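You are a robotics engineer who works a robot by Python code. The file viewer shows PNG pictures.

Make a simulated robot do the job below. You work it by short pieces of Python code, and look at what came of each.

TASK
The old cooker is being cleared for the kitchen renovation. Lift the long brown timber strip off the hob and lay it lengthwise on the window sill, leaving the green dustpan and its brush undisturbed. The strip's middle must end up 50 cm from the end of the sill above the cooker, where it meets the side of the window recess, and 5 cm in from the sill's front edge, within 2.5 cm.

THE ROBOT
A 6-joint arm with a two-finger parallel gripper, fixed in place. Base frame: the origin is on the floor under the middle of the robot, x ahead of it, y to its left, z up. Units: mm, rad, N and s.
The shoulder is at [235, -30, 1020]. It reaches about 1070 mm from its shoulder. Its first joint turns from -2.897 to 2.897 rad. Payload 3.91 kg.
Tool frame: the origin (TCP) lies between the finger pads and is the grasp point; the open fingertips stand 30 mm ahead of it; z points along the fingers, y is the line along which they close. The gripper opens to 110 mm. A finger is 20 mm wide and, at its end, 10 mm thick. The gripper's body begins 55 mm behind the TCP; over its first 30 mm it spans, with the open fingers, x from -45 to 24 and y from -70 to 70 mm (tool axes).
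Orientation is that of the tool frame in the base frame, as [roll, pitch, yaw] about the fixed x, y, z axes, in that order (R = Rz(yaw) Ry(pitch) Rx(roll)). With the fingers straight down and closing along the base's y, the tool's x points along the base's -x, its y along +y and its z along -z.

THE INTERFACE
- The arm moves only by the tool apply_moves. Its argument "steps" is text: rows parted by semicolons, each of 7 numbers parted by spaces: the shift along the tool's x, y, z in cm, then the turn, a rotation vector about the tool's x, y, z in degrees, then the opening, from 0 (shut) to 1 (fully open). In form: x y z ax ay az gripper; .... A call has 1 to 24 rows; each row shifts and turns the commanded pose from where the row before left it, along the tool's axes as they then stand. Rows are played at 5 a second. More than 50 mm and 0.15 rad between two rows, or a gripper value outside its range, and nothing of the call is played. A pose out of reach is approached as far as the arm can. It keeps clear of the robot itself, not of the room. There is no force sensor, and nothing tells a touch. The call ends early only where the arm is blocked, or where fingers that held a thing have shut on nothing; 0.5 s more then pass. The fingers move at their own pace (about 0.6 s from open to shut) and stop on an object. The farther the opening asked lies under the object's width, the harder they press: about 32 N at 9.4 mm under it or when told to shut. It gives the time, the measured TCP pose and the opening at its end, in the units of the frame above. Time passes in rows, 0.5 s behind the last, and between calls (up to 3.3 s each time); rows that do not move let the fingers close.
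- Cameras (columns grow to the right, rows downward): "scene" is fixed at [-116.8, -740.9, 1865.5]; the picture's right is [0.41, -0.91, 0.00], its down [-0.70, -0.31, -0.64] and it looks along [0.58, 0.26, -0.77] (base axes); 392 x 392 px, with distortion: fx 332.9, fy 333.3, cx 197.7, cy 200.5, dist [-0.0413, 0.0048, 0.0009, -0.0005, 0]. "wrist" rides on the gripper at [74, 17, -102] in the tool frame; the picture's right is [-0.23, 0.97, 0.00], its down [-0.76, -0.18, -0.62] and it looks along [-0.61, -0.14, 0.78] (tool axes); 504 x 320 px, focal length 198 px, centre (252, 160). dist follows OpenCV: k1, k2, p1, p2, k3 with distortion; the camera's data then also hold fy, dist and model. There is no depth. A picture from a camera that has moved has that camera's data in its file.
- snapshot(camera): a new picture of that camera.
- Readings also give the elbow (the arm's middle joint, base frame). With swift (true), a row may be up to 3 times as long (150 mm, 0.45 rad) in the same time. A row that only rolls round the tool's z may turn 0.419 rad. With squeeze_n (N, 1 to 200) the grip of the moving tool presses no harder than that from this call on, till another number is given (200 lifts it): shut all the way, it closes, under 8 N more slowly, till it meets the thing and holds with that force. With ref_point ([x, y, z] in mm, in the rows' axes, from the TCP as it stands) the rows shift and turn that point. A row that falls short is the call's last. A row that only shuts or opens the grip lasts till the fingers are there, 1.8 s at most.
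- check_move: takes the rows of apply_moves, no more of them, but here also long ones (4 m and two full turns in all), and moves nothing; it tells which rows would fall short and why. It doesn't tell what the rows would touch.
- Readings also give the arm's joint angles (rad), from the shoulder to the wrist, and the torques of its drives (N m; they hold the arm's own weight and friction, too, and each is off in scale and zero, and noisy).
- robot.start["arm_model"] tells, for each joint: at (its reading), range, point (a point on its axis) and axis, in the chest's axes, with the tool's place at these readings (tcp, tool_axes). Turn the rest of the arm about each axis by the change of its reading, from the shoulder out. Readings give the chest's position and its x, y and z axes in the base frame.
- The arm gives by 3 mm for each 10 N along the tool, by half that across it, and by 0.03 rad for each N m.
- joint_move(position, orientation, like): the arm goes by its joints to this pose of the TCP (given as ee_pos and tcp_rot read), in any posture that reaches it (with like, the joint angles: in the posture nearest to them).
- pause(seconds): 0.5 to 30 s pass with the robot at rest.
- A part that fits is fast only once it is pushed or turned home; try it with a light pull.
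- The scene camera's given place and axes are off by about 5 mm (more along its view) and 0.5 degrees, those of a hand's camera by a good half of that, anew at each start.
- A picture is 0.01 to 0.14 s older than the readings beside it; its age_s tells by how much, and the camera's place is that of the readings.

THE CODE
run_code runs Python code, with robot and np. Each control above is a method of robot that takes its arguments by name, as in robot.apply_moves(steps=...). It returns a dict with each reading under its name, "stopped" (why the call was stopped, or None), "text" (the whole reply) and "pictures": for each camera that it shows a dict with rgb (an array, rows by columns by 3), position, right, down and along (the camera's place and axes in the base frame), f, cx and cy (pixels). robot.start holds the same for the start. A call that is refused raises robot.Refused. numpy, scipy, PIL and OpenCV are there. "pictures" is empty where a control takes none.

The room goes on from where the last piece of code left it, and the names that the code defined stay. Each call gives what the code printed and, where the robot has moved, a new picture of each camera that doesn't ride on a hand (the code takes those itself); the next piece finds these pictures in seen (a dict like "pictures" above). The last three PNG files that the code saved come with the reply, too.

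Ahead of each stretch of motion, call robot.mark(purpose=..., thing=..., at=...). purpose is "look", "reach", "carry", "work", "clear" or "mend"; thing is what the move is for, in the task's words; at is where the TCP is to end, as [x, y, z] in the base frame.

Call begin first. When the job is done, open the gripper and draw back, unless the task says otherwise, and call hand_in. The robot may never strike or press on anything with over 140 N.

Request:
begin()

```text
The code runs in /workdir/runs/start0.
time: 0.0
ee_pos: [282.5, -412.5, 1303.8]
tcp_rot: [-3.141, -0.003, -3.141]
finger_gap: 110.2
joint angles: [1.45, -0.195, 0.0, 1.726, 0.0, 1.611, -1.449]
joint torques: [-0.36, -8.41, -0.71, -7.67, -0.01, -0.15, -0.12]
elbow: [230.7, 14.4, 1451.6]
chest position: [235.0, -0.6, 1019.6]
chest axes: [[1.0, -0.0002, -0.0001], [0.0002, 1.0, 0.0], [0.0001, 0.0, 1.0]]
at 0 s; pictures: scene
```

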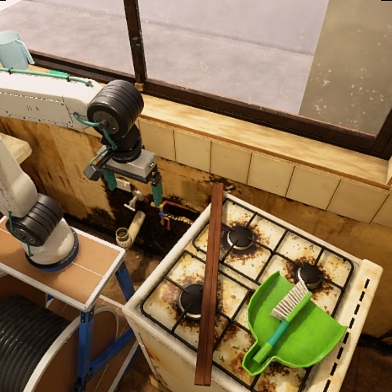

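```python
from PIL import Image
import cv2
print(robot.start.keys())
print(robot.start['arm_model'])
s=robot.snapshot(camera='scene'); w=robot.snapshot(camera='wrist')
S=s['pictures']['scene']; W=w['pictures']['wrist']
for P in (S,W): print({k:v for k,v in P.items() if k!='rgb'})
Image.fromarray(S['rgb']).resize((1176,1176),Image.LANCZOS).save('s0.png')
Image.fromarray(W['rgb']).resize((1512,960),Image.LANCZOS).save('w0.png')
print(w['text'])
```

```text
dict_keys(['stopped', 'text', 'time', 'ee_pos', 'tcp_rot', 'finger_gap', 'joint angles', 'joint torques', 'elbow', 'chest position', 'chest axes', 'pictures', 'arm_model'])
{'at': [1.44985, -0.196, 0.0, 1.72526, 0.00052, 1.61076, -1.44932], 'range': [[-2.86234, 2.86234], [-1.46608, 2.05949], [0.0, 0.0], [0.03491, 2.56563], [-2.86234, 2.86234], [-2.00713, 2.00713], [-3.00197, 3.00197]], 'point': [[-0.1, -30.0, -149.9], [-0.1, -30.0, 0.1], [-3.1, -5.0, 126.6], [-5.3, 12.9, 429.9], [11.1, -121.9, 477.0], [46.3, -411.9, 489.1], [46.3, -412.0, 419.1]], 'axis': [[0.0001, 0.0, -1.0], [0.9927, 0.1206, 0.0001], [0.0, 0.0, 0.0], [0.9927, 0.1206, 0.0001], [0.1205, -0.9918, 0.0415], [0.9927, 0.1206, 0.0006], [0.0007, -0.0014, -1.0]], 'slides': [False, False, False, False, False, False, False], 'tcp': [46.4, -412.2, 284.1], 'tool_axes': [[-1.0, 0.0006, -0.0007], [0.0006, 1.0, -0.0014], [0.0007, -0.0014, -1.0]]}
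{'position': array([-116.8, -740.9, 1865.5]), 'right': array([ 0.4086, -0.9127,  0.    ]), 'down': array([-0.7024, -0.3145, -0.6385]), 'along': array([ 0.5828,  0.2609, -0.7696]), 'f': 332.9, 'cx': 197.7, 'cy': 200.5, 'fy': 333.3, 'dist': array([-0.0413,  0.0048,  0.0009, -0.0005,  0.    ]), 'model': 'radial', 'age_s': 0.021}
{'position': array([ 207.8, -396.9, 1405.7]), 'right': array([ 0.2282,  0.9737, -0.0012]), 'down': array([ 0.7614, -0.1777,  0.6235]), 'along': array([ 0.6069, -0.1431, -0.7818]), 'f': 198.5, 'cx': 252.0, 'cy': 160.0, 'age_s': 0.038}
taken
at 0 s; pictures: s0.png, w0.png
```

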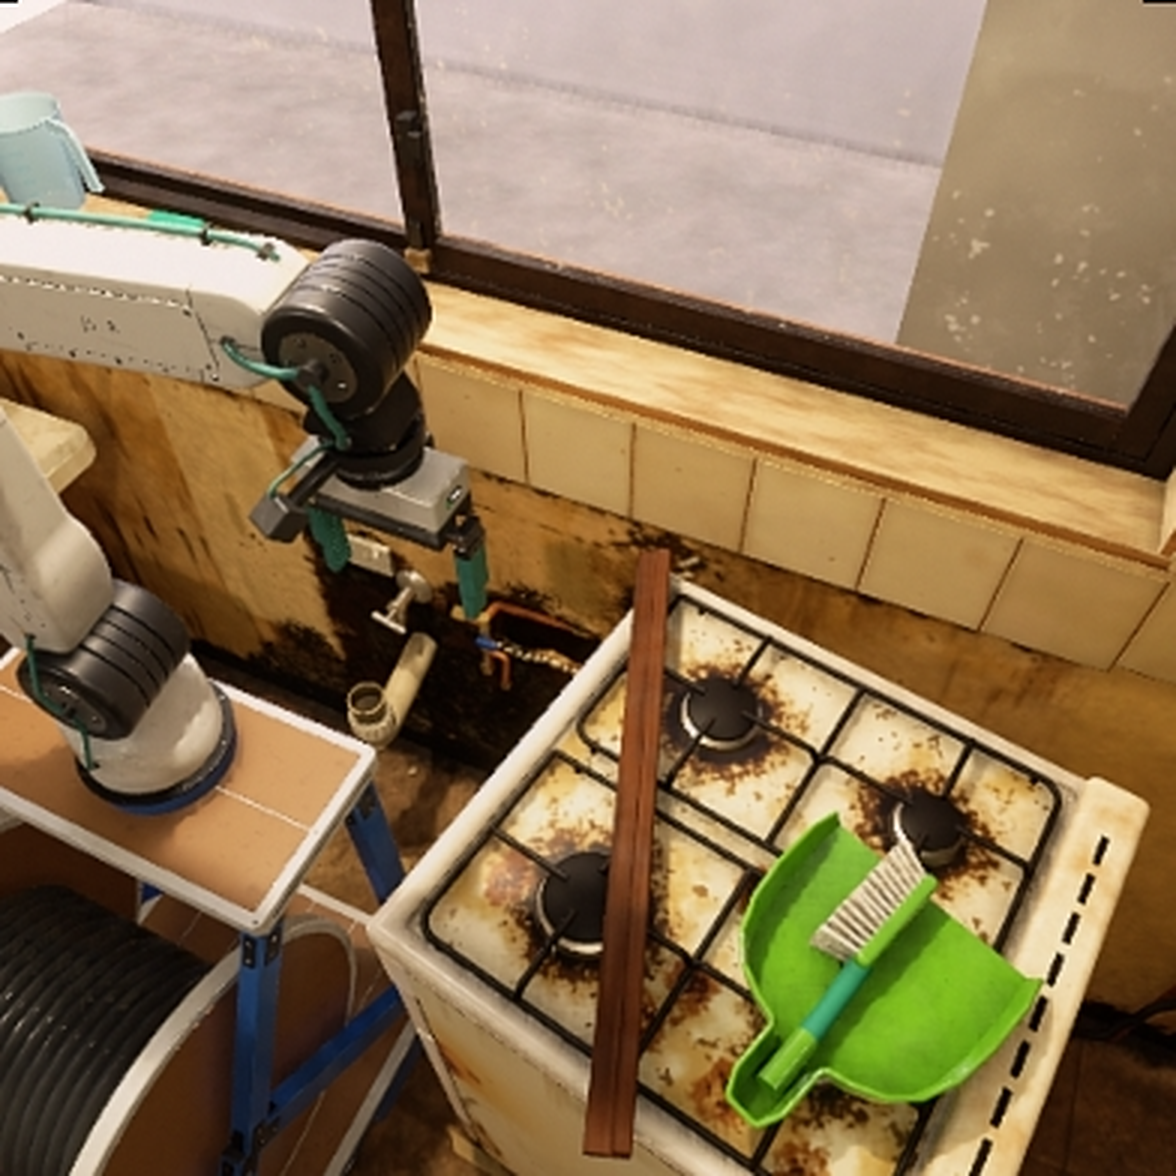

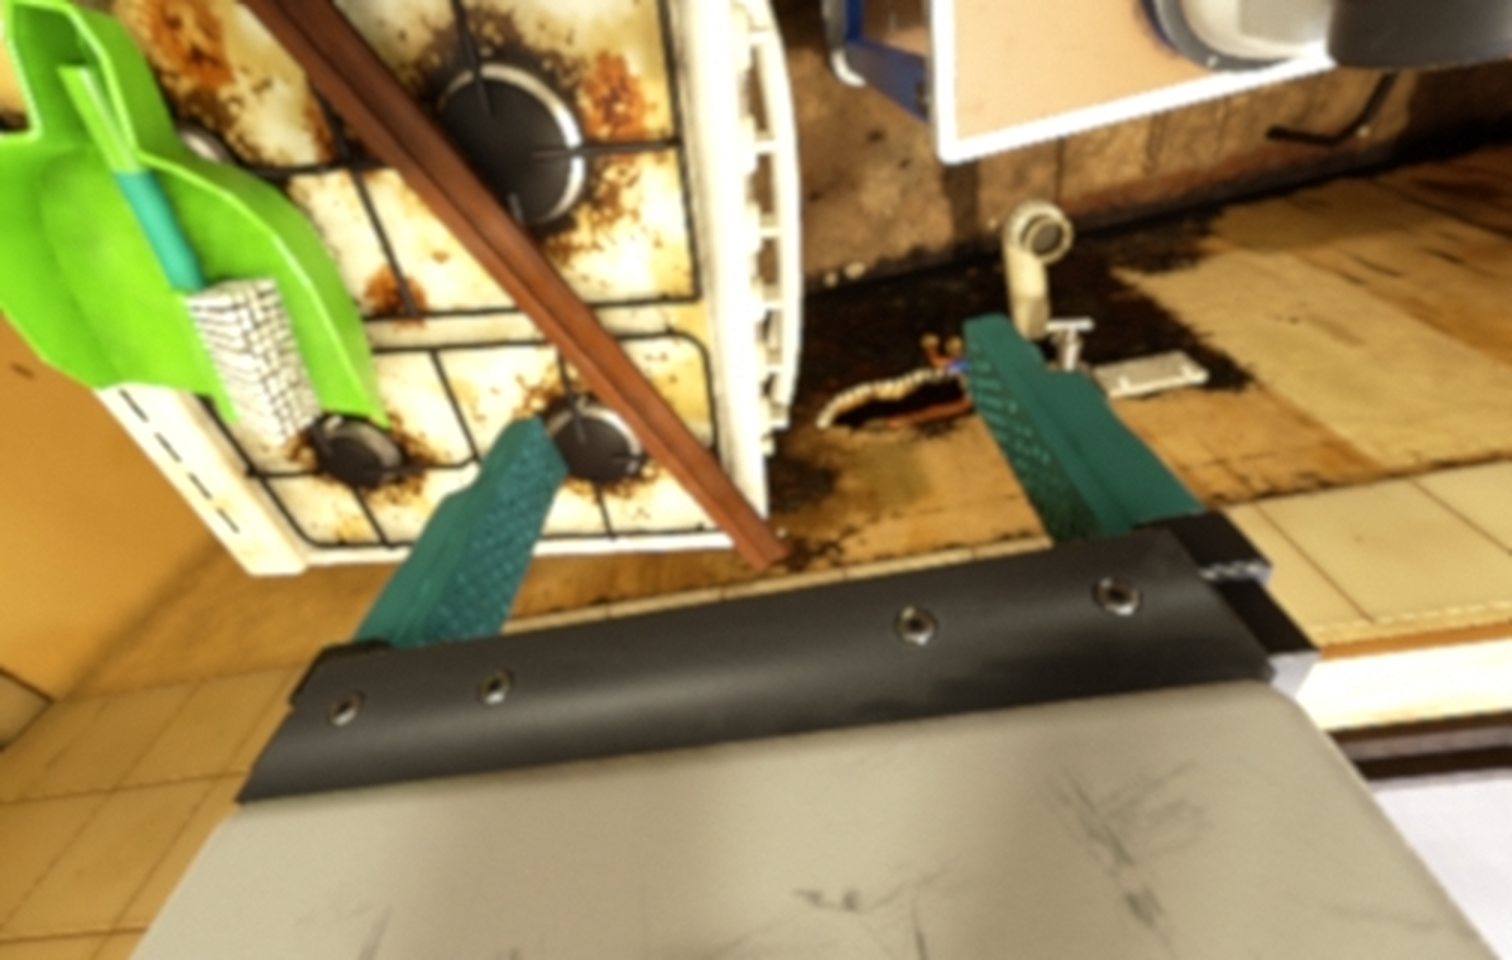

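```python
def ray(P,u,v):
    f=P['f']; fy=P.get('fy',f)
    if 'dist' in P:
        K=np.array([[f,0,P['cx']],[0,fy,P['cy']],[0,0,1.]])
        x,y=cv2.undistortPoints(np.array([[[u,v]]],float),K,np.array(P['dist'],float))[0,0]
    else: x,y=(u-P['cx'])/f,(v-P['cy'])/fy
    d=x*np.array(P['right'])+y*np.array(P['down'])+np.array(P['along'])
    return np.array(P['position'],float), d/np.linalg.norm(d)
def proj(P,X):
    X=np.atleast_2d(np.array(X,float))-P['position']
    c=np.stack([X@P['right'],X@P['down'],X@P['along']],1)
    f=P['f']; fy=P.get('fy',f)
    K=np.array([[f,0,P['cx']],[0,fy,P['cy']],[0,0,1.]])
    return cv2.projectPoints(c,np.zeros(3),np.zeros(3),K,np.array(P.get('dist',np.zeros(5)),float))[0][:,0]
def tri(*obs):
    A=np.zeros((3,3));b=np.zeros(3);rs=[]
    for P,u,v in obs:
        o,d=ray(P,u,v);M=np.eye(3)-np.outer(d,d);A+=M;b+=M@o;rs.append((o,M))
    X=np.linalg.solve(A,b)
    return X.round(1),[round(float(np.linalg.norm(M@(X-o))),1) for o,M in rs]
def onz(P,u,v,z):
    o,d=ray(P,u,v);return o+d*(z-o[2])/d[2]
from PIL import ImageDraw
def crop(P,x0,y0,x1,y1,k,name,step=10,pts=None,gamma=1.0):
    a=(255*(P['rgb'][y0:y1,x0:x1]/255.)**gamma).astype(np.uint8)
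    im=Image.fromarray(a).resize(((x1-x0)*k,(y1-y0)*k),Image.BICUBIC)
    d=ImageDraw.Draw(im)
    for x in range((x0+step-1)//step*step,x1,step):
        X=(x-x0+.5)*k; d.line([(X,0),(X,8)],fill=(255,0,255)); d.text((X+2,8),str(x),fill=(255,0,255))
        for y in range((y0+step-1)//step*step,y1,step):
            Y=(y-y0+.5)*k; d.ellipse([X-1,Y-1,X+1,Y+1],fill=(255,0,255))
    for y in range((y0+step-1)//step*step,y1,step):
        Y=(y-y0+.5)*k; d.line([(0,Y),(8,Y)],fill=(255,0,255)); d.text((10,Y-5),str(y),fill=(255,0,255))
    if pts is not None:
        for u,v in pts:
            X=(u-x0+.5)*k;Y=(v-y0+.5)*k; d.ellipse([X-3,Y-3,X+3,Y+3],outline=(0,90,255))
    im.save(name)
crop(S,190,170,310,290,9,'a.png')
crop(W,130,90,290,210,8,'b.png')
crop(S,292,110,392,230,9,'c.png')
```

```text
at 0 s; pictures: a.png, b.png, c.png
```

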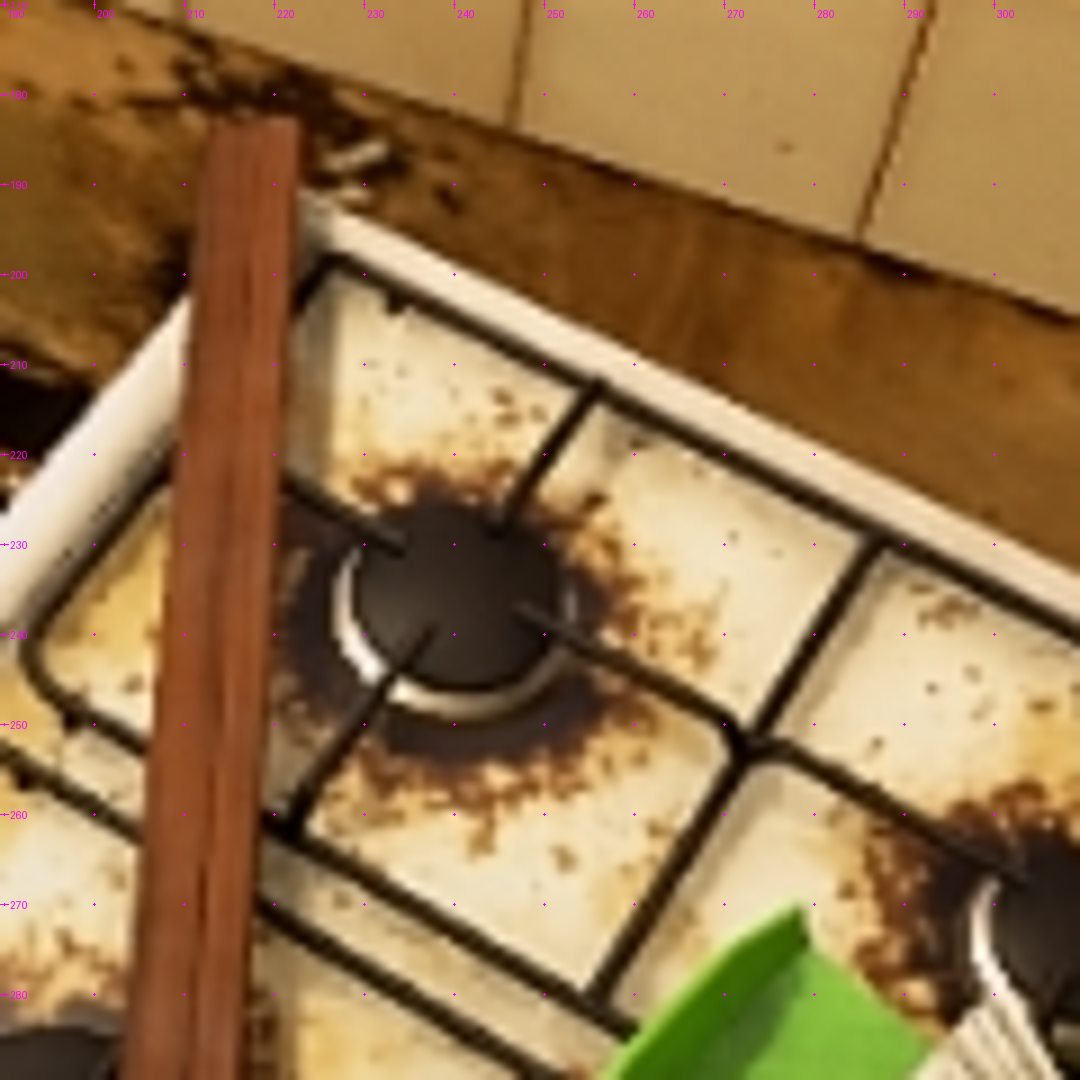

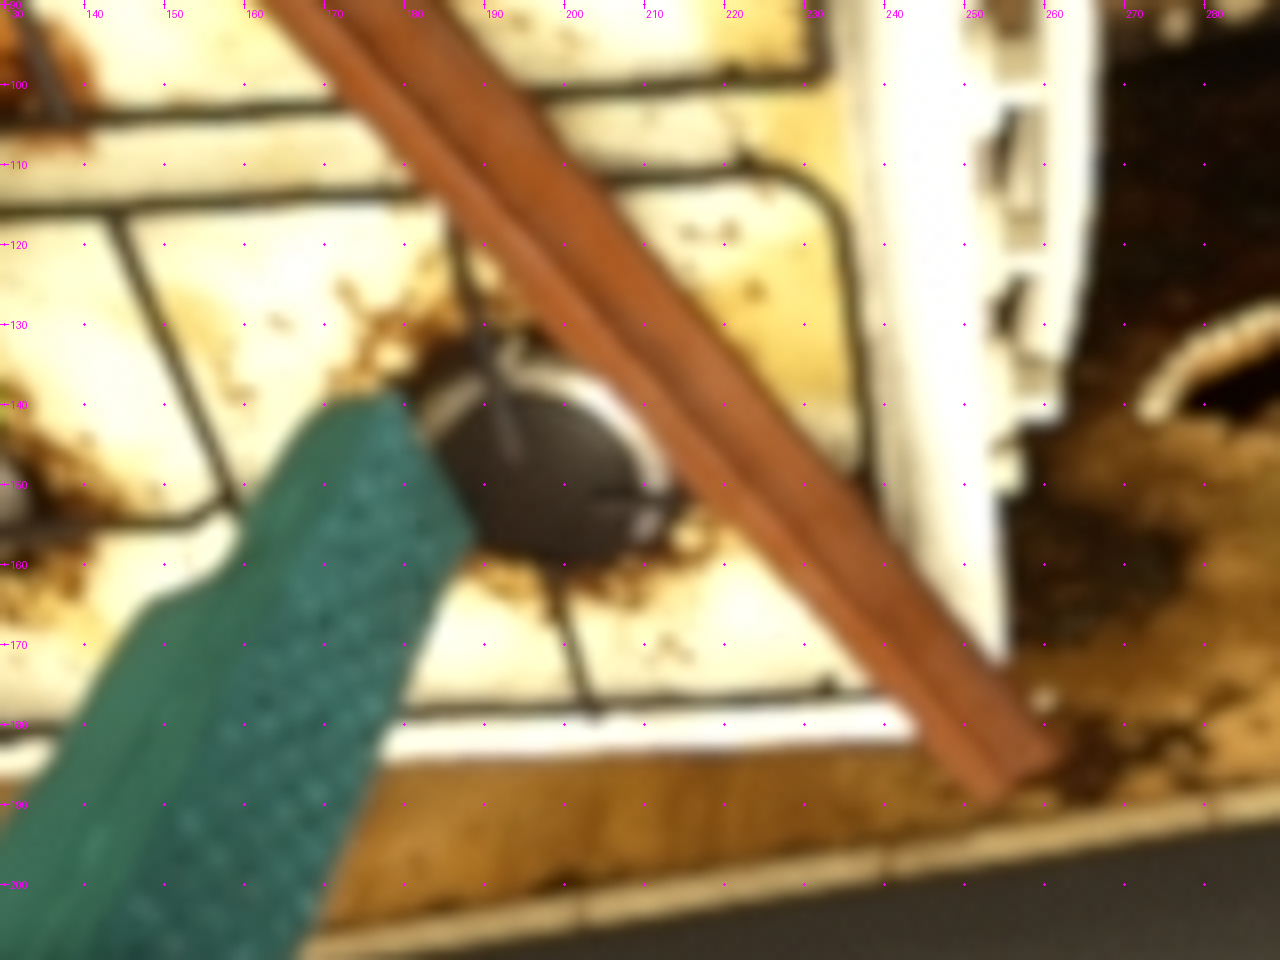

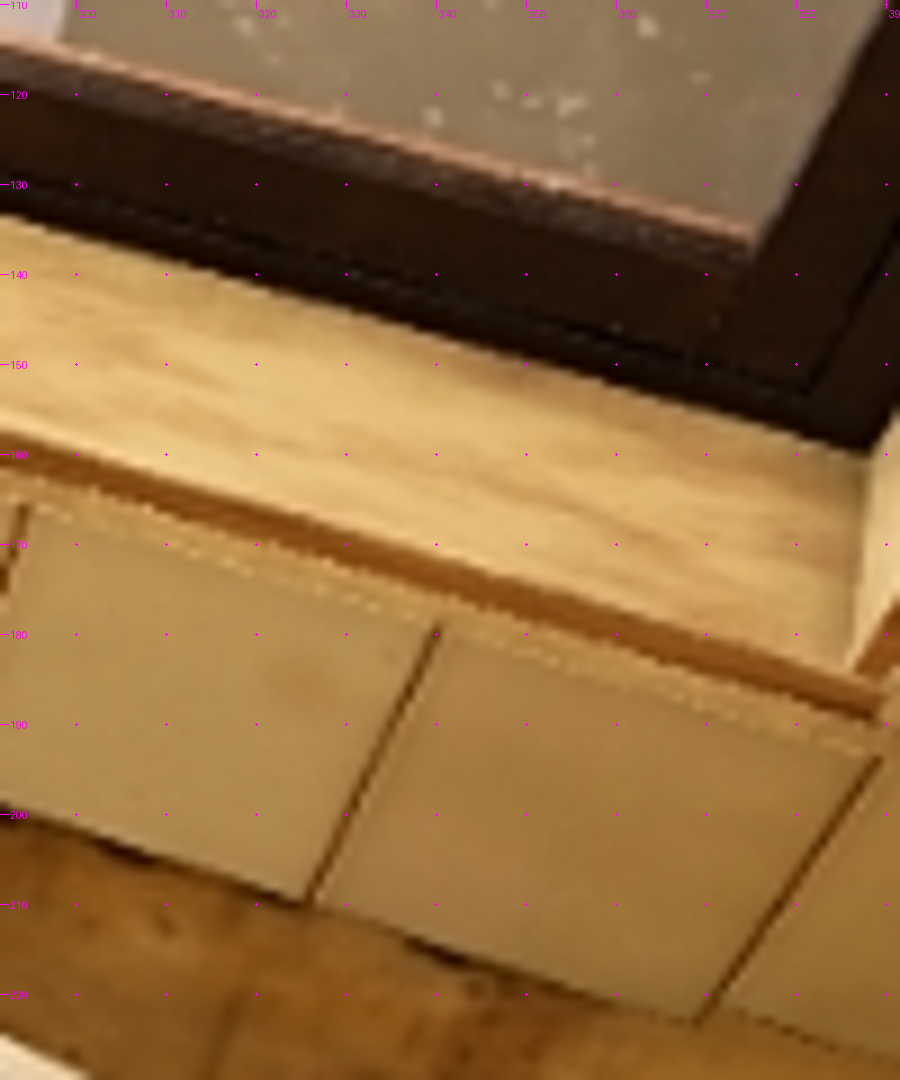

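```python
pairs={'T far':((255.8,212.5),(203.8,178.6)),
'T mid':((255.3,281),(143.8,115.5)),
'X':((272.5,252.5),(158,151.5)),
'foot':((233.5,203.5),(232.8,175)),
'foot2':((197.5,249.7),(222.5,109.5)),
'foot3':((192.2,256.2),(221.2,98.2)),
'prong':((237.5,239.5),(193.8,146.5)),
'stripR':((222.6,182.7),(253.5,189.6)),
'stripL':((212.8,182.9),(262.5,184)),
'tile1':((246.3,183.7),(240.3,195.5)),
'tile2':((285,196.5),(202,201.2)),
}
for k,(a,b) in pairs.items(): print(k,tri((S,*a),(W,*b)))
crop(S,170,280,270,392,9,'a.png')
crop(W,384,130,504,280,7,'b.png')
crop(S,110,60,240,190,8,'c.png')
```

```text
T far (array([ 592.4, -639.2,  965.3]), [4.0, 4.0])
T mid (array([ 364.5, -714.7,  944.5]), [0.5, 0.5])
X (array([ 474. , -734.4,  950.7]), [3.1, 3.1])
foot (array([ 611.4, -552.9,  949.7]), [3.7, 3.7])
foot2 (array([ 390.1, -513.7,  952.1]), [0.6, 0.6])
foot3 (array([ 362.9, -507.9,  950.7]), [0.9, 0.9])
prong (array([ 467.8, -618.7,  967. ]), [0.0, 0.0])
stripR (array([ 650. , -494.2,  991.2]), [5.4, 5.4])
stripL (array([ 634.3, -462.8,  990.5]), [6.2, 6.2])
tile1 (array([ 733.8, -561.5,  931.1]), [6.5, 6.5])
tile2 (array([ 737.7, -711.8,  925.3]), [6.0, 6.0])
at 0 s; pictures: a.png, b.png, c.png
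```

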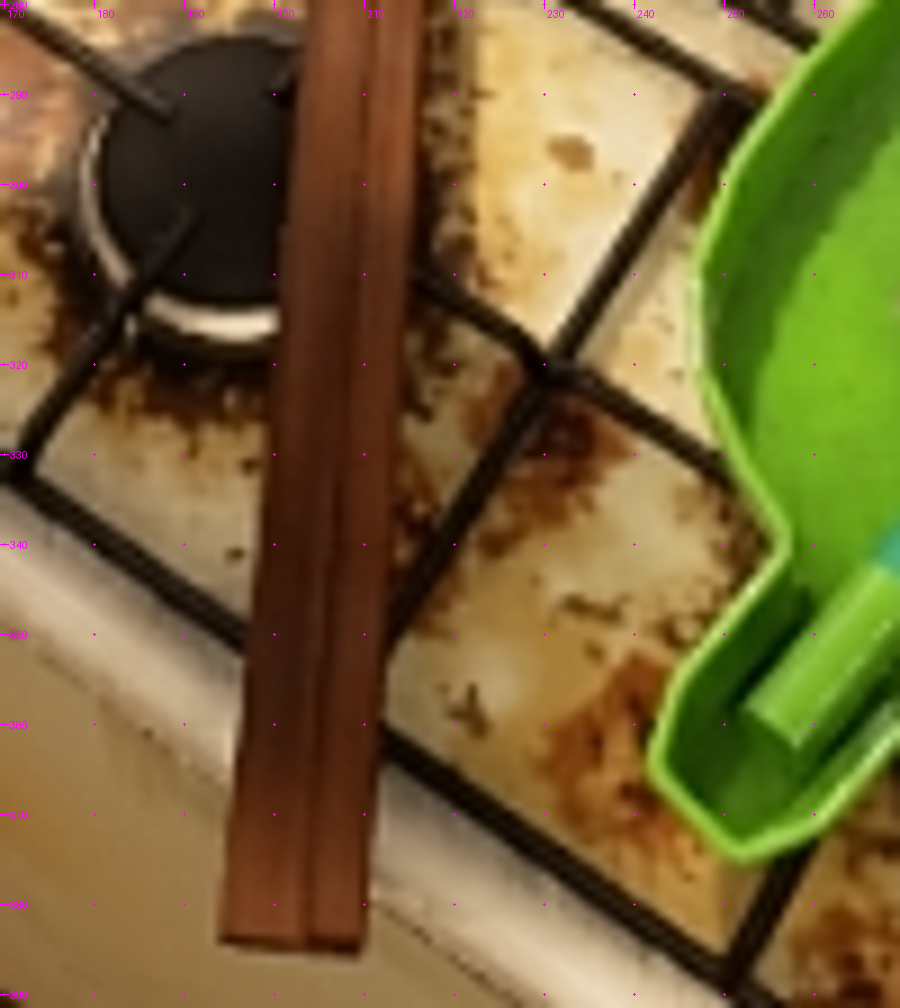

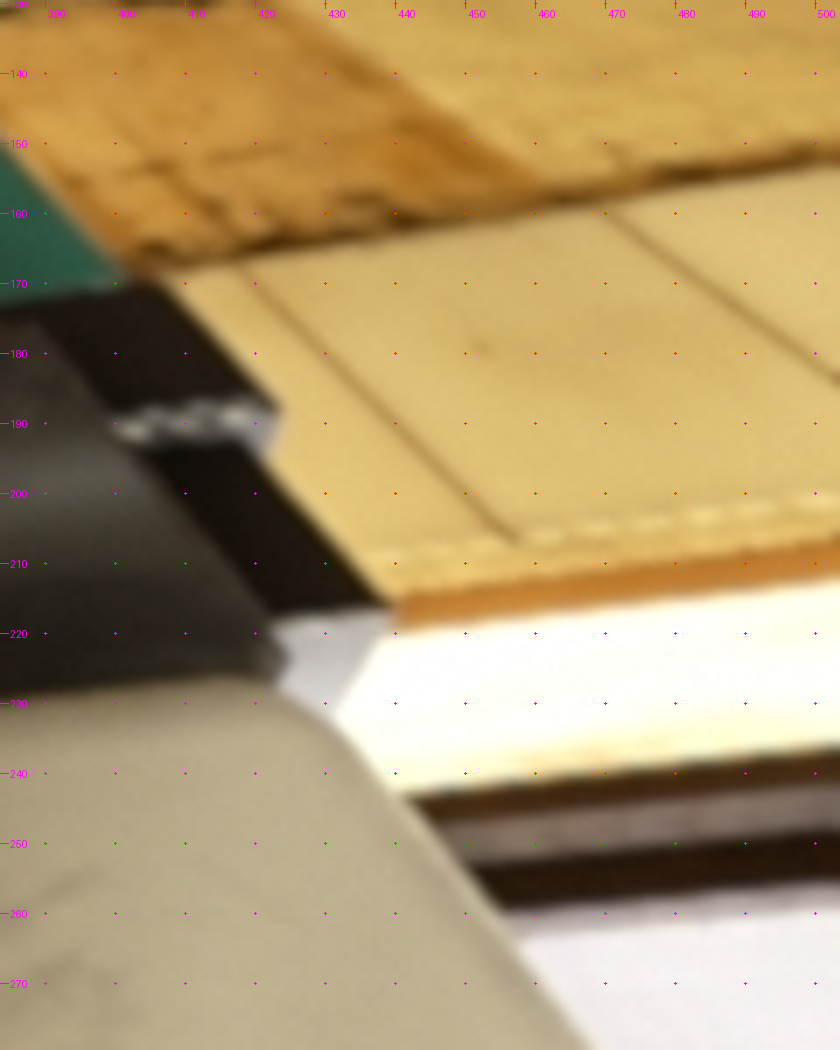

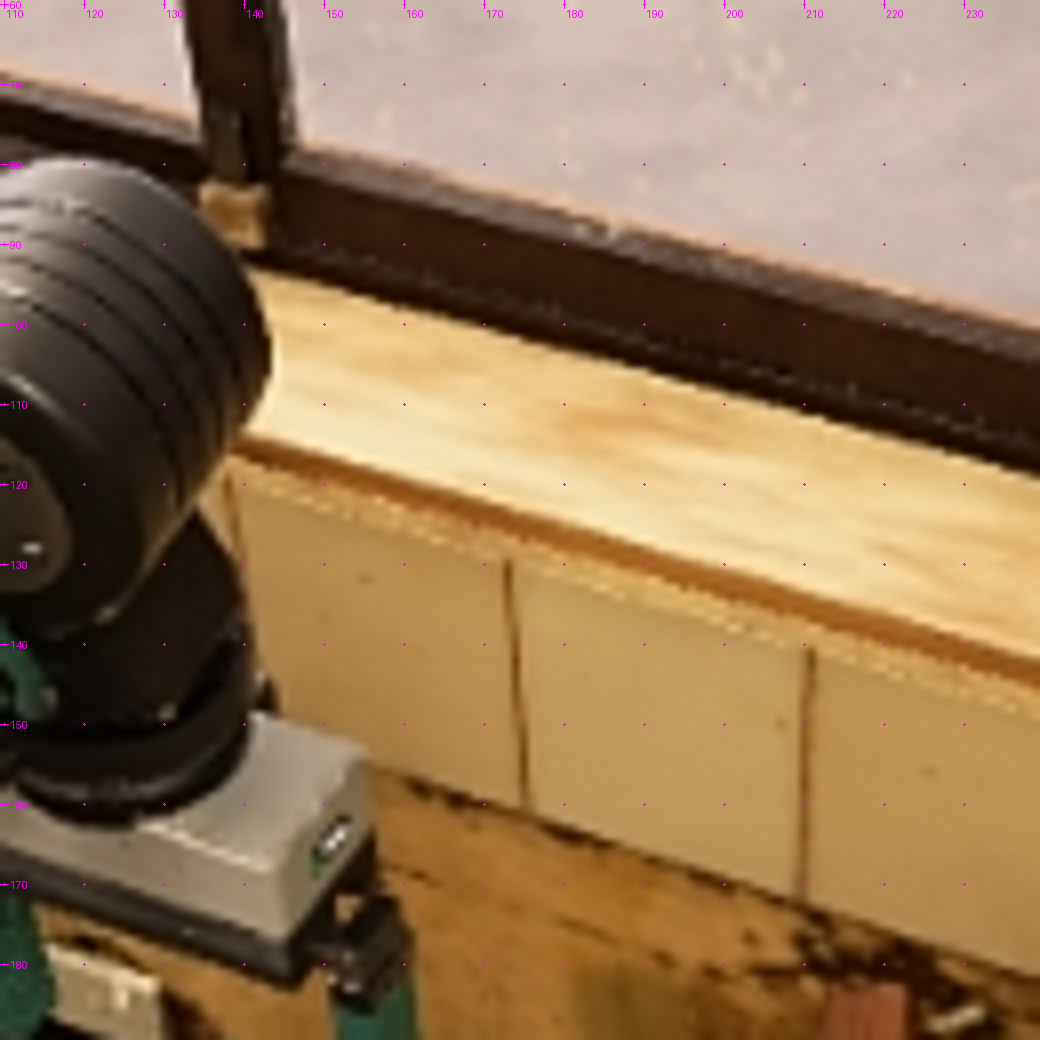

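```python
def onx(P,u,v,x):
    o,d=ray(P,u,v);return o+d*(x-o[0])/d[0]
np.set_printoptions(precision=1,suppress=True)
for z in (975,985):
    c=[onz(S,*p,z) for p in [(222.6,182.7),(212.8,182.9),(209.7,384.5),(193.8,383.6)]]
    print(z,c,np.mean(c,0)); d=(c[0]+c[1]-c[2]-c[3])/2; print(np.linalg.norm(d),np.degrees(np.arctan2(d[1],d[0])),np.linalg.norm(c[0]-c[1]),np.linalg.norm(c[2]-c[3]))
print('tile bottoms',[onx(S,*p,735) for p in [(175.2,161.5),(209.6,172.5),(246.3,183.7),(285,196.5),(325.8,209.5),(369,223)]])
print('tile tops',[onx(S,*p,735) for p in [(137.8,119),(172.8,129.5),(210.8,140.5),(294.2,165.5),(340.2,179),(389.3,193.7)]])
print('sill front',[onx(S,*p,740) for p in [(140,113),(200,130.2),(238,141.3),(300,159.5),(350,174),(386,184.5)]])
print('W sill front',[onx(W,*p,740) for p in [(441,219.5),(500,212.8)]])
print('W tile',[onx(W,*p,735) for p in [(417.5,167),(457.5,207),(469.5,159)]])
print('sill back',[onz(S,*p,1105) for p in [(141,93),(200,108.3),(238,118.5),(300,135.3),(350,149.2),(388,160)]])
print('W sill back',[onz(W,*p,1105) for p in [(442,243),(500,236.5)]])
crop(W,60,0,240,120,7,'a.png')
crop(S,0,20,130,110,9,'b.png')
crop(S,70,140,200,260,9,'c.png')
```

```text
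975 [array([ 671.3, -487.4,  975. ]), array([ 655.8, -455.2,  975. ]), array([  45.9, -699.8,  975. ]), array([  32.1, -664.1,  975. ])] [ 351.3 -576.6  975. ]
659.1652808187005 18.642102146507398 35.71677166282421 38.27831920401513
985 [array([ 662.5, -490.2,  985. ]), array([ 647.1, -458.4,  985. ]), array([  44. , -700.3,  985. ]), array([  30.4, -665. ,  985. ])] [ 346.  -578.5  985. ]
651.7630878841837 18.6421021465074 35.31568495128211 37.84846721969153
tile bottoms [array([ 735. , -260.5,  937. ]), array([ 735. , -410.4,  936.5]), array([ 735. , -560.8,  939.1]), array([ 735. , -710.9,  936.8]), array([ 735. , -860.2,  937.3]), array([  735. , -1009.4,   939.3])]
tile tops [array([ 735. , -112.2, 1099.6]), array([ 735. , -259.9, 1097.4]), array([ 735. , -410.3, 1097.2]), array([ 735. , -709.8, 1094.6]), array([ 735. , -860.1, 1095.2]), array([  735. , -1011.4,  1095.2])]
sill front [array([ 740. , -122.9, 1126.4]), array([ 740. , -366.2, 1124.9]), array([ 740. , -507.7, 1123.6]), array([ 740. , -721.7, 1122.1]), array([ 740. , -881. , 1122.4]), array([ 740. , -989.7, 1122.7])]
W sill front [array([ 740. ,  -27.4, 1104.3]), array([ 740. ,  102. , 1105.5])]
W tile [array([735. ,  26.9, 918.9]), array([ 735. ,   27. , 1078.4]), array([735. , 174.5, 919.8])]
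sill back [array([ 885. ,  -38.7, 1105. ]), array([ 885.7, -301.9, 1105. ]), array([ 884.9, -458. , 1105. ]), array([ 884.2, -693. , 1105. ]), array([ 883.1, -868.1, 1105. ]), array([ 881.7, -994.1, 1105. ])]
W sill back [array([ 866.3,   14.6, 1105. ]), array([ 864.3,  159.6, 1105. ])]
at 0 s; pictures: a.png, b.png, c.png
```

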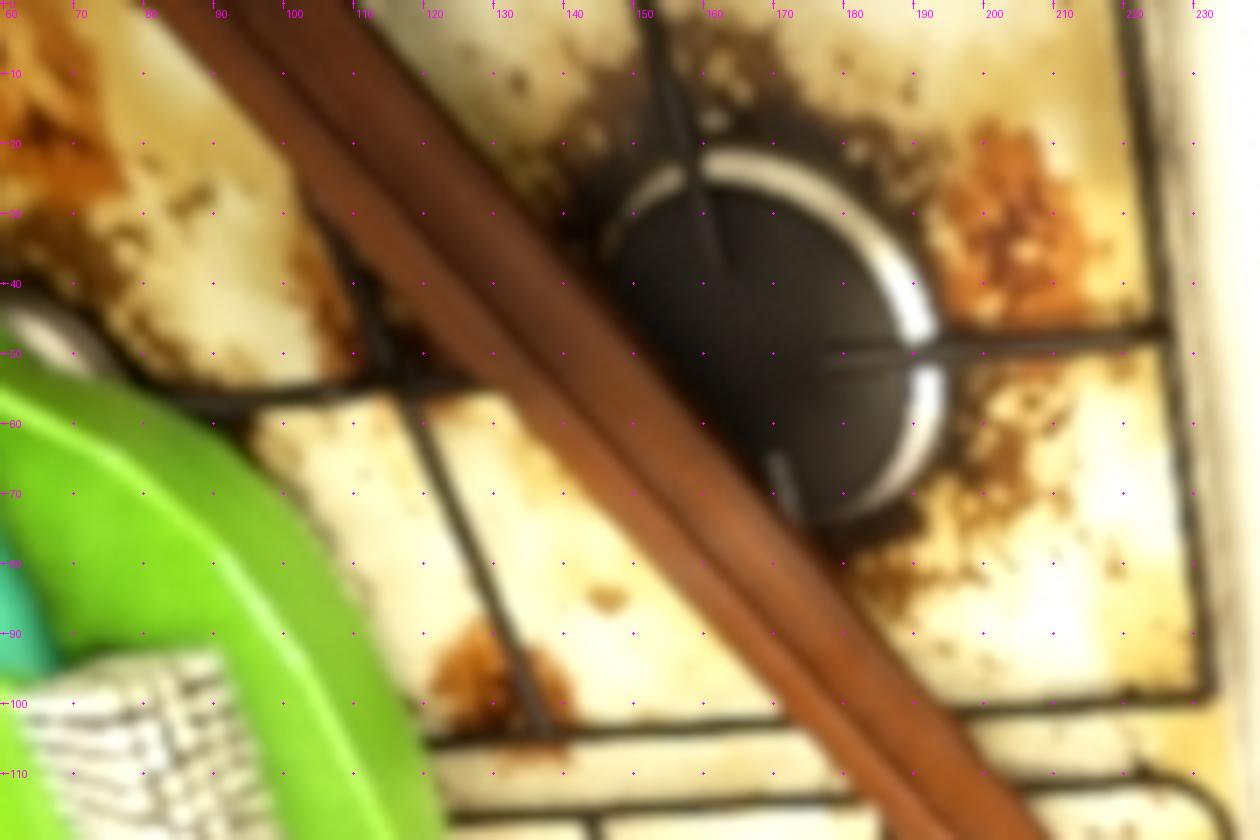

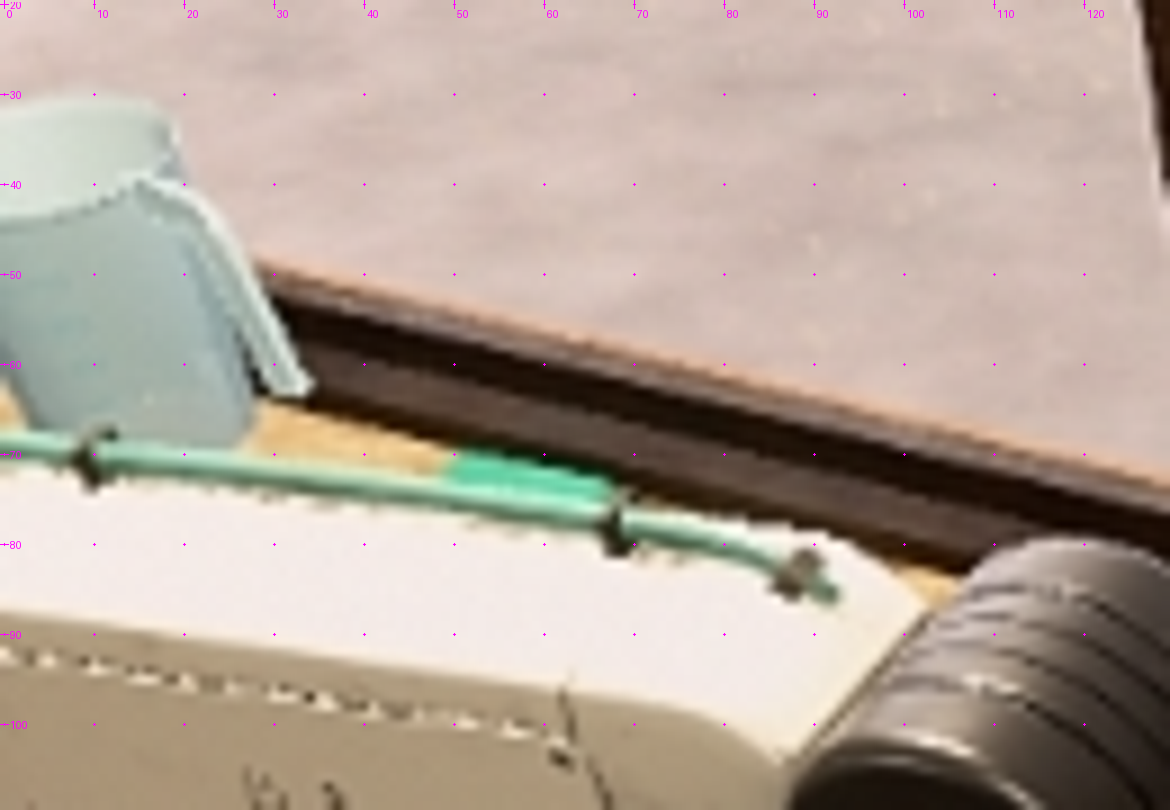

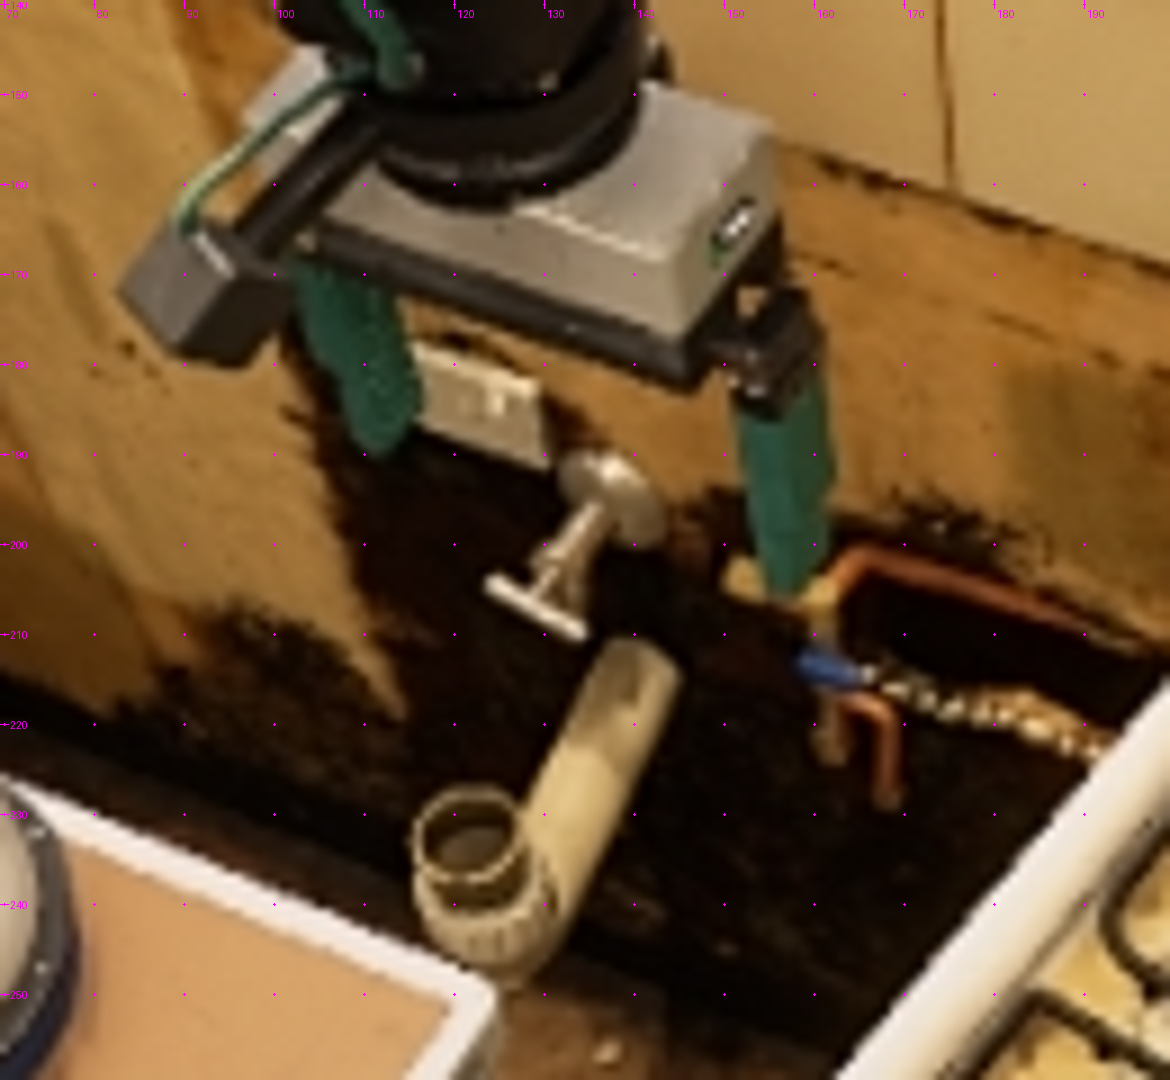

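```python
from scipy.spatial.transform import Rotation as Rot, Slerp
def Rdown(deg): return Rot.from_euler('z',deg,degrees=True)*Rot.from_matrix(np.diag([-1.,1,-1]))
am=robot.start['arm_model']
cmd={'p':np.array(am['tcp'])+np.array([235,0,1020.]),'R':Rot.from_matrix(np.array(am['tool_axes']).T),'g':1.0}
def rows_for(poses):
    p,R=cmd['p'],cmd['R'];out=[]
    for q,Q,g in poses:
        d=R.inv().apply(np.array(q)-p)/10; a=(R.inv()*Q).as_rotvec(degrees=True)
        assert np.linalg.norm(d)<5 and np.linalg.norm(a)<8.5,(d,a)
        out.append(' '.join(f'{v:.3f}' for v in [*d,*a,g])); p,R=np.array(q,float),Q
    return '; '.join(out)
def line(p1,R1,g1,n,p0=None,R0=None,g0=None):
    p0=cmd['p'] if p0 is None else np.array(p0,float); R0=cmd['R'] if R0 is None else R0; g0=cmd['g'] if g0 is None else g0
    sl=Slerp([0,1],Rot.concatenate([R0,R1]));o=[]
    for i in range(1,n+1):
        s=(1-np.cos(np.pi*i/n))/2
        o.append((p0+(np.array(p1)-p0)*s,sl(min(s,1)),g0+(g1-g0)*s))
    return o
log=[]
def play(poses,**kw):
    r=robot.apply_moves(steps=rows_for(poses),**kw)
    cmd['p'],cmd['R'],cmd['g']=np.array(poses[-1][0],float),poses[-1][1],poses[-1][2]
    print(r['text']); print('cmd',cmd['p'],np.round(cmd['R'].as_euler('xyz'),3).tolist(),'stopped',r['stopped']); log.append(r); return r
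views=[(W,cmd['p'].copy(),cmd['R'],robot.start)]
hov=[346,-578,1085]
P=line(hov,Rdown(18.6),0.65,12)
print(robot.check_move(steps=rows_for(P))['text'])
robot.mark(purpose='reach',thing='long brown timber strip',at=[346,-578,1000])
r=play(P)
W1=robot.snapshot(camera='wrist')['pictures']['wrist']; S1=robot.snapshot(camera='scene')['pictures']['scene']
views.append((W1,cmd['p'].copy(),cmd['R'],r))
crop(W1,0,0,504,320,3,'a.png',step=20)
crop(S1,0,0,392,392,3,'b.png',step=20)
```

```text
every row is in reach
time: 3.0
ee_pos: [346.2, -578.2, 1085.0]
tcp_rot: [3.138, 0.002, -2.815]
finger_gap: 71.0
joint angles: [1.37, 0.258, 0.0, 1.726, 0.0, 1.162, -1.696]
joint torques: [-0.45, -21.24, -0.71, -7.03, 0.0, -0.2, -0.16]
elbow: [264.3, -179.7, 1423.0]
joints allow a turn about the tool's z of: [4.712, -1.222]
chest position: [235.0, -0.6, 1019.6]
chest axes: [[1.0, 0.0, -0.0001], [0.0, 1.0, 0.0001], [0.0001, -0.0001, 1.0]]
cmd [ 346. -578. 1085.] [-3.142, 0.0, -2.817] stopped None
at 3 s; pictures: scene, a.png, b.png
```

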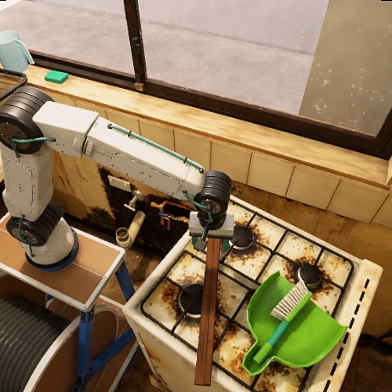

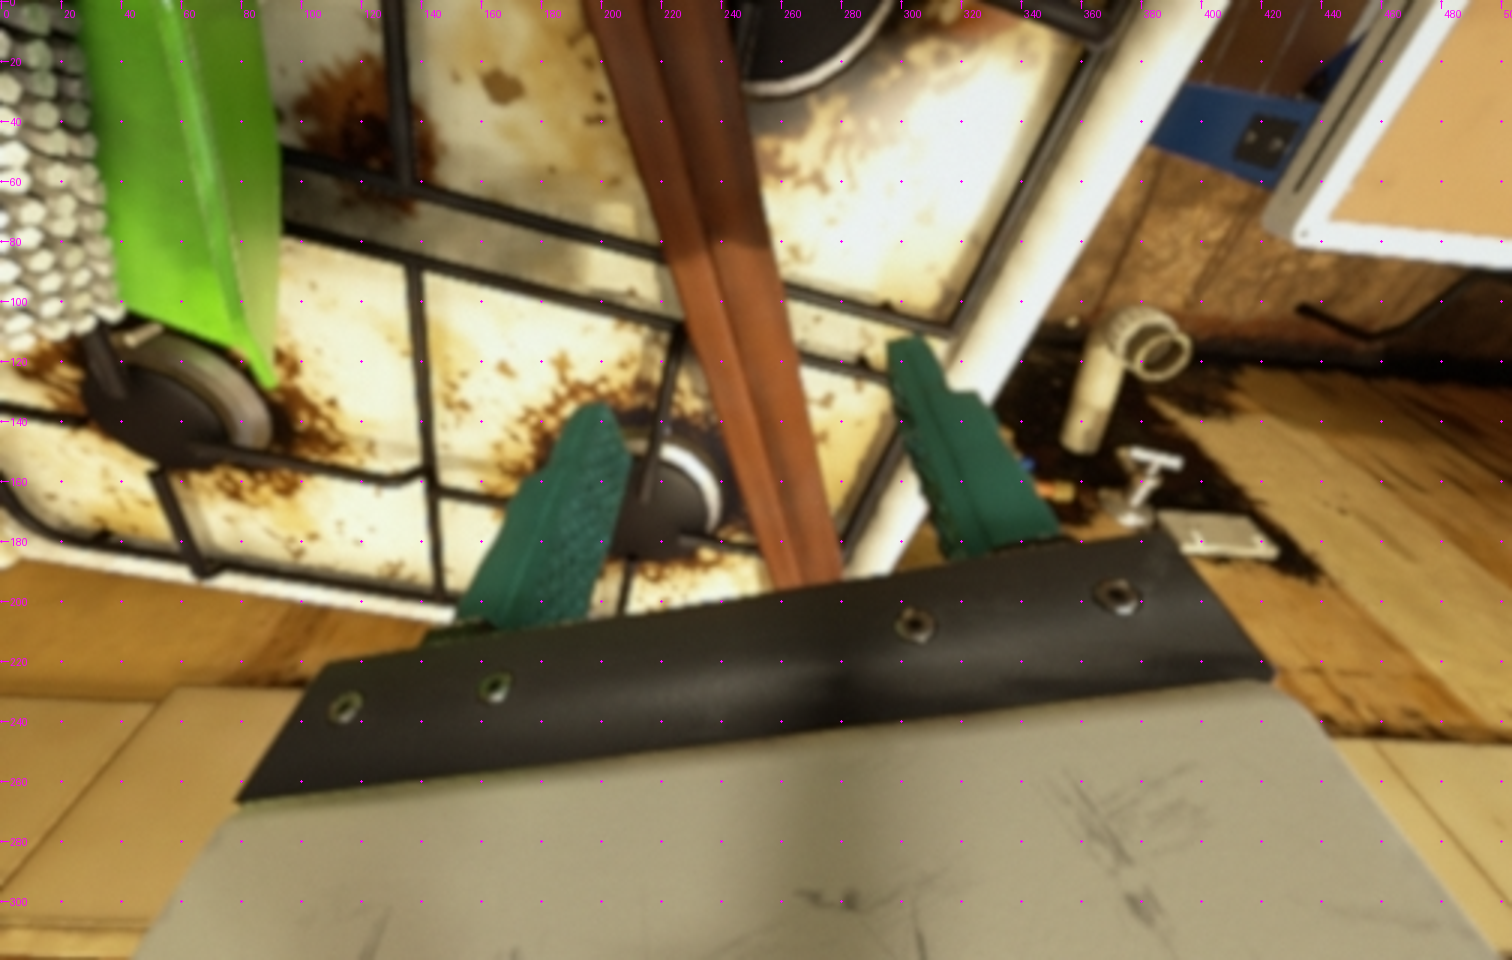

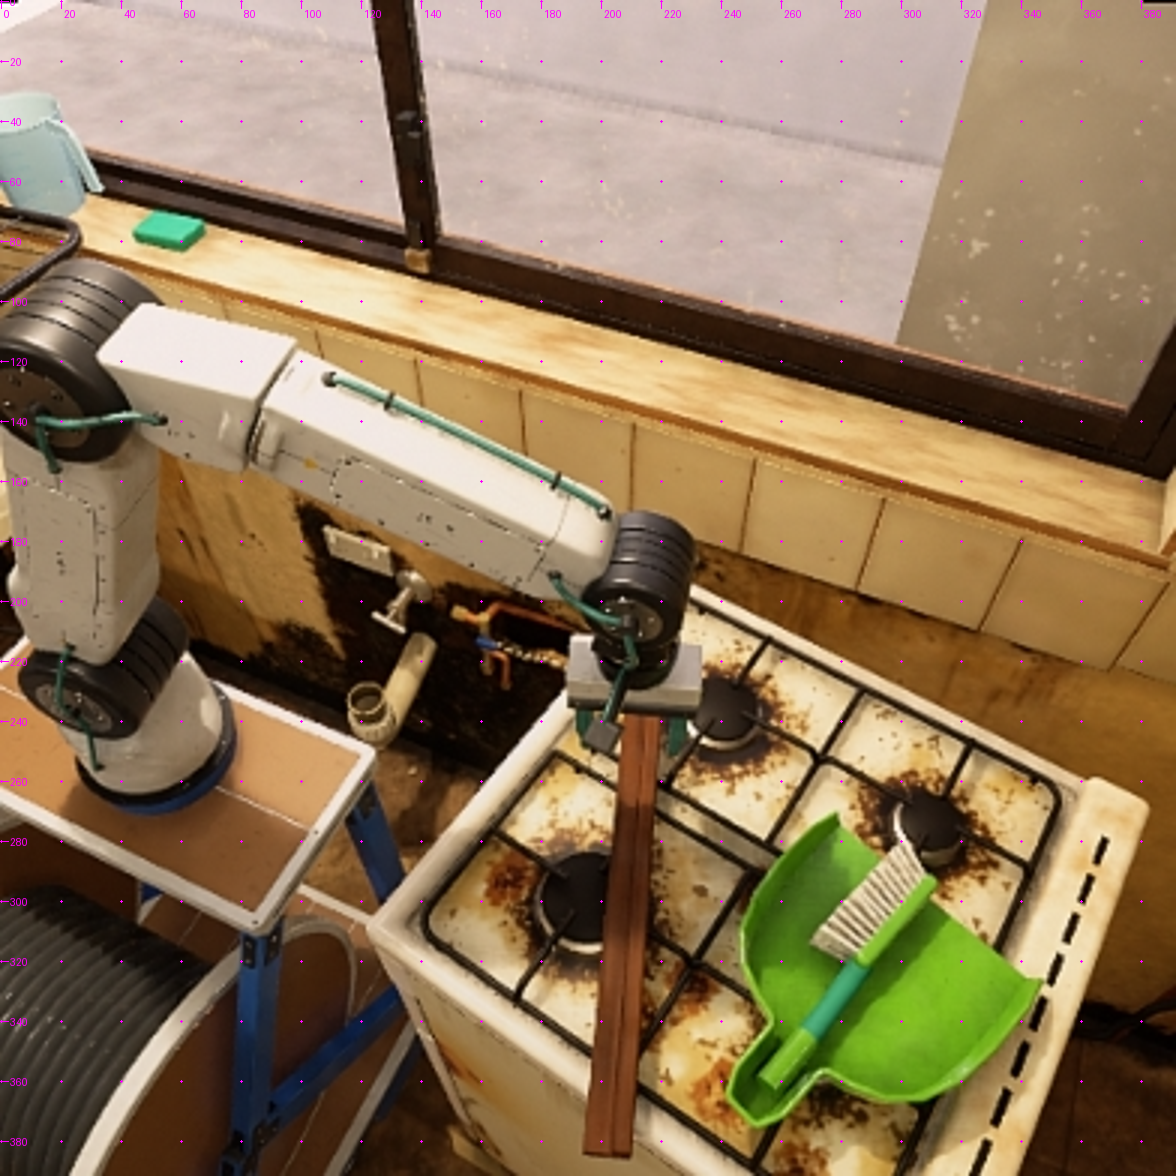

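```python
crop(W1,0,0,200,150,7,'a.png')
crop(W1,190,0,390,150,7,'b.png')
crop(W1,0,120,260,320,5,'c.png')
```

```text
at 3 s; pictures: a.png, b.png, c.png
```

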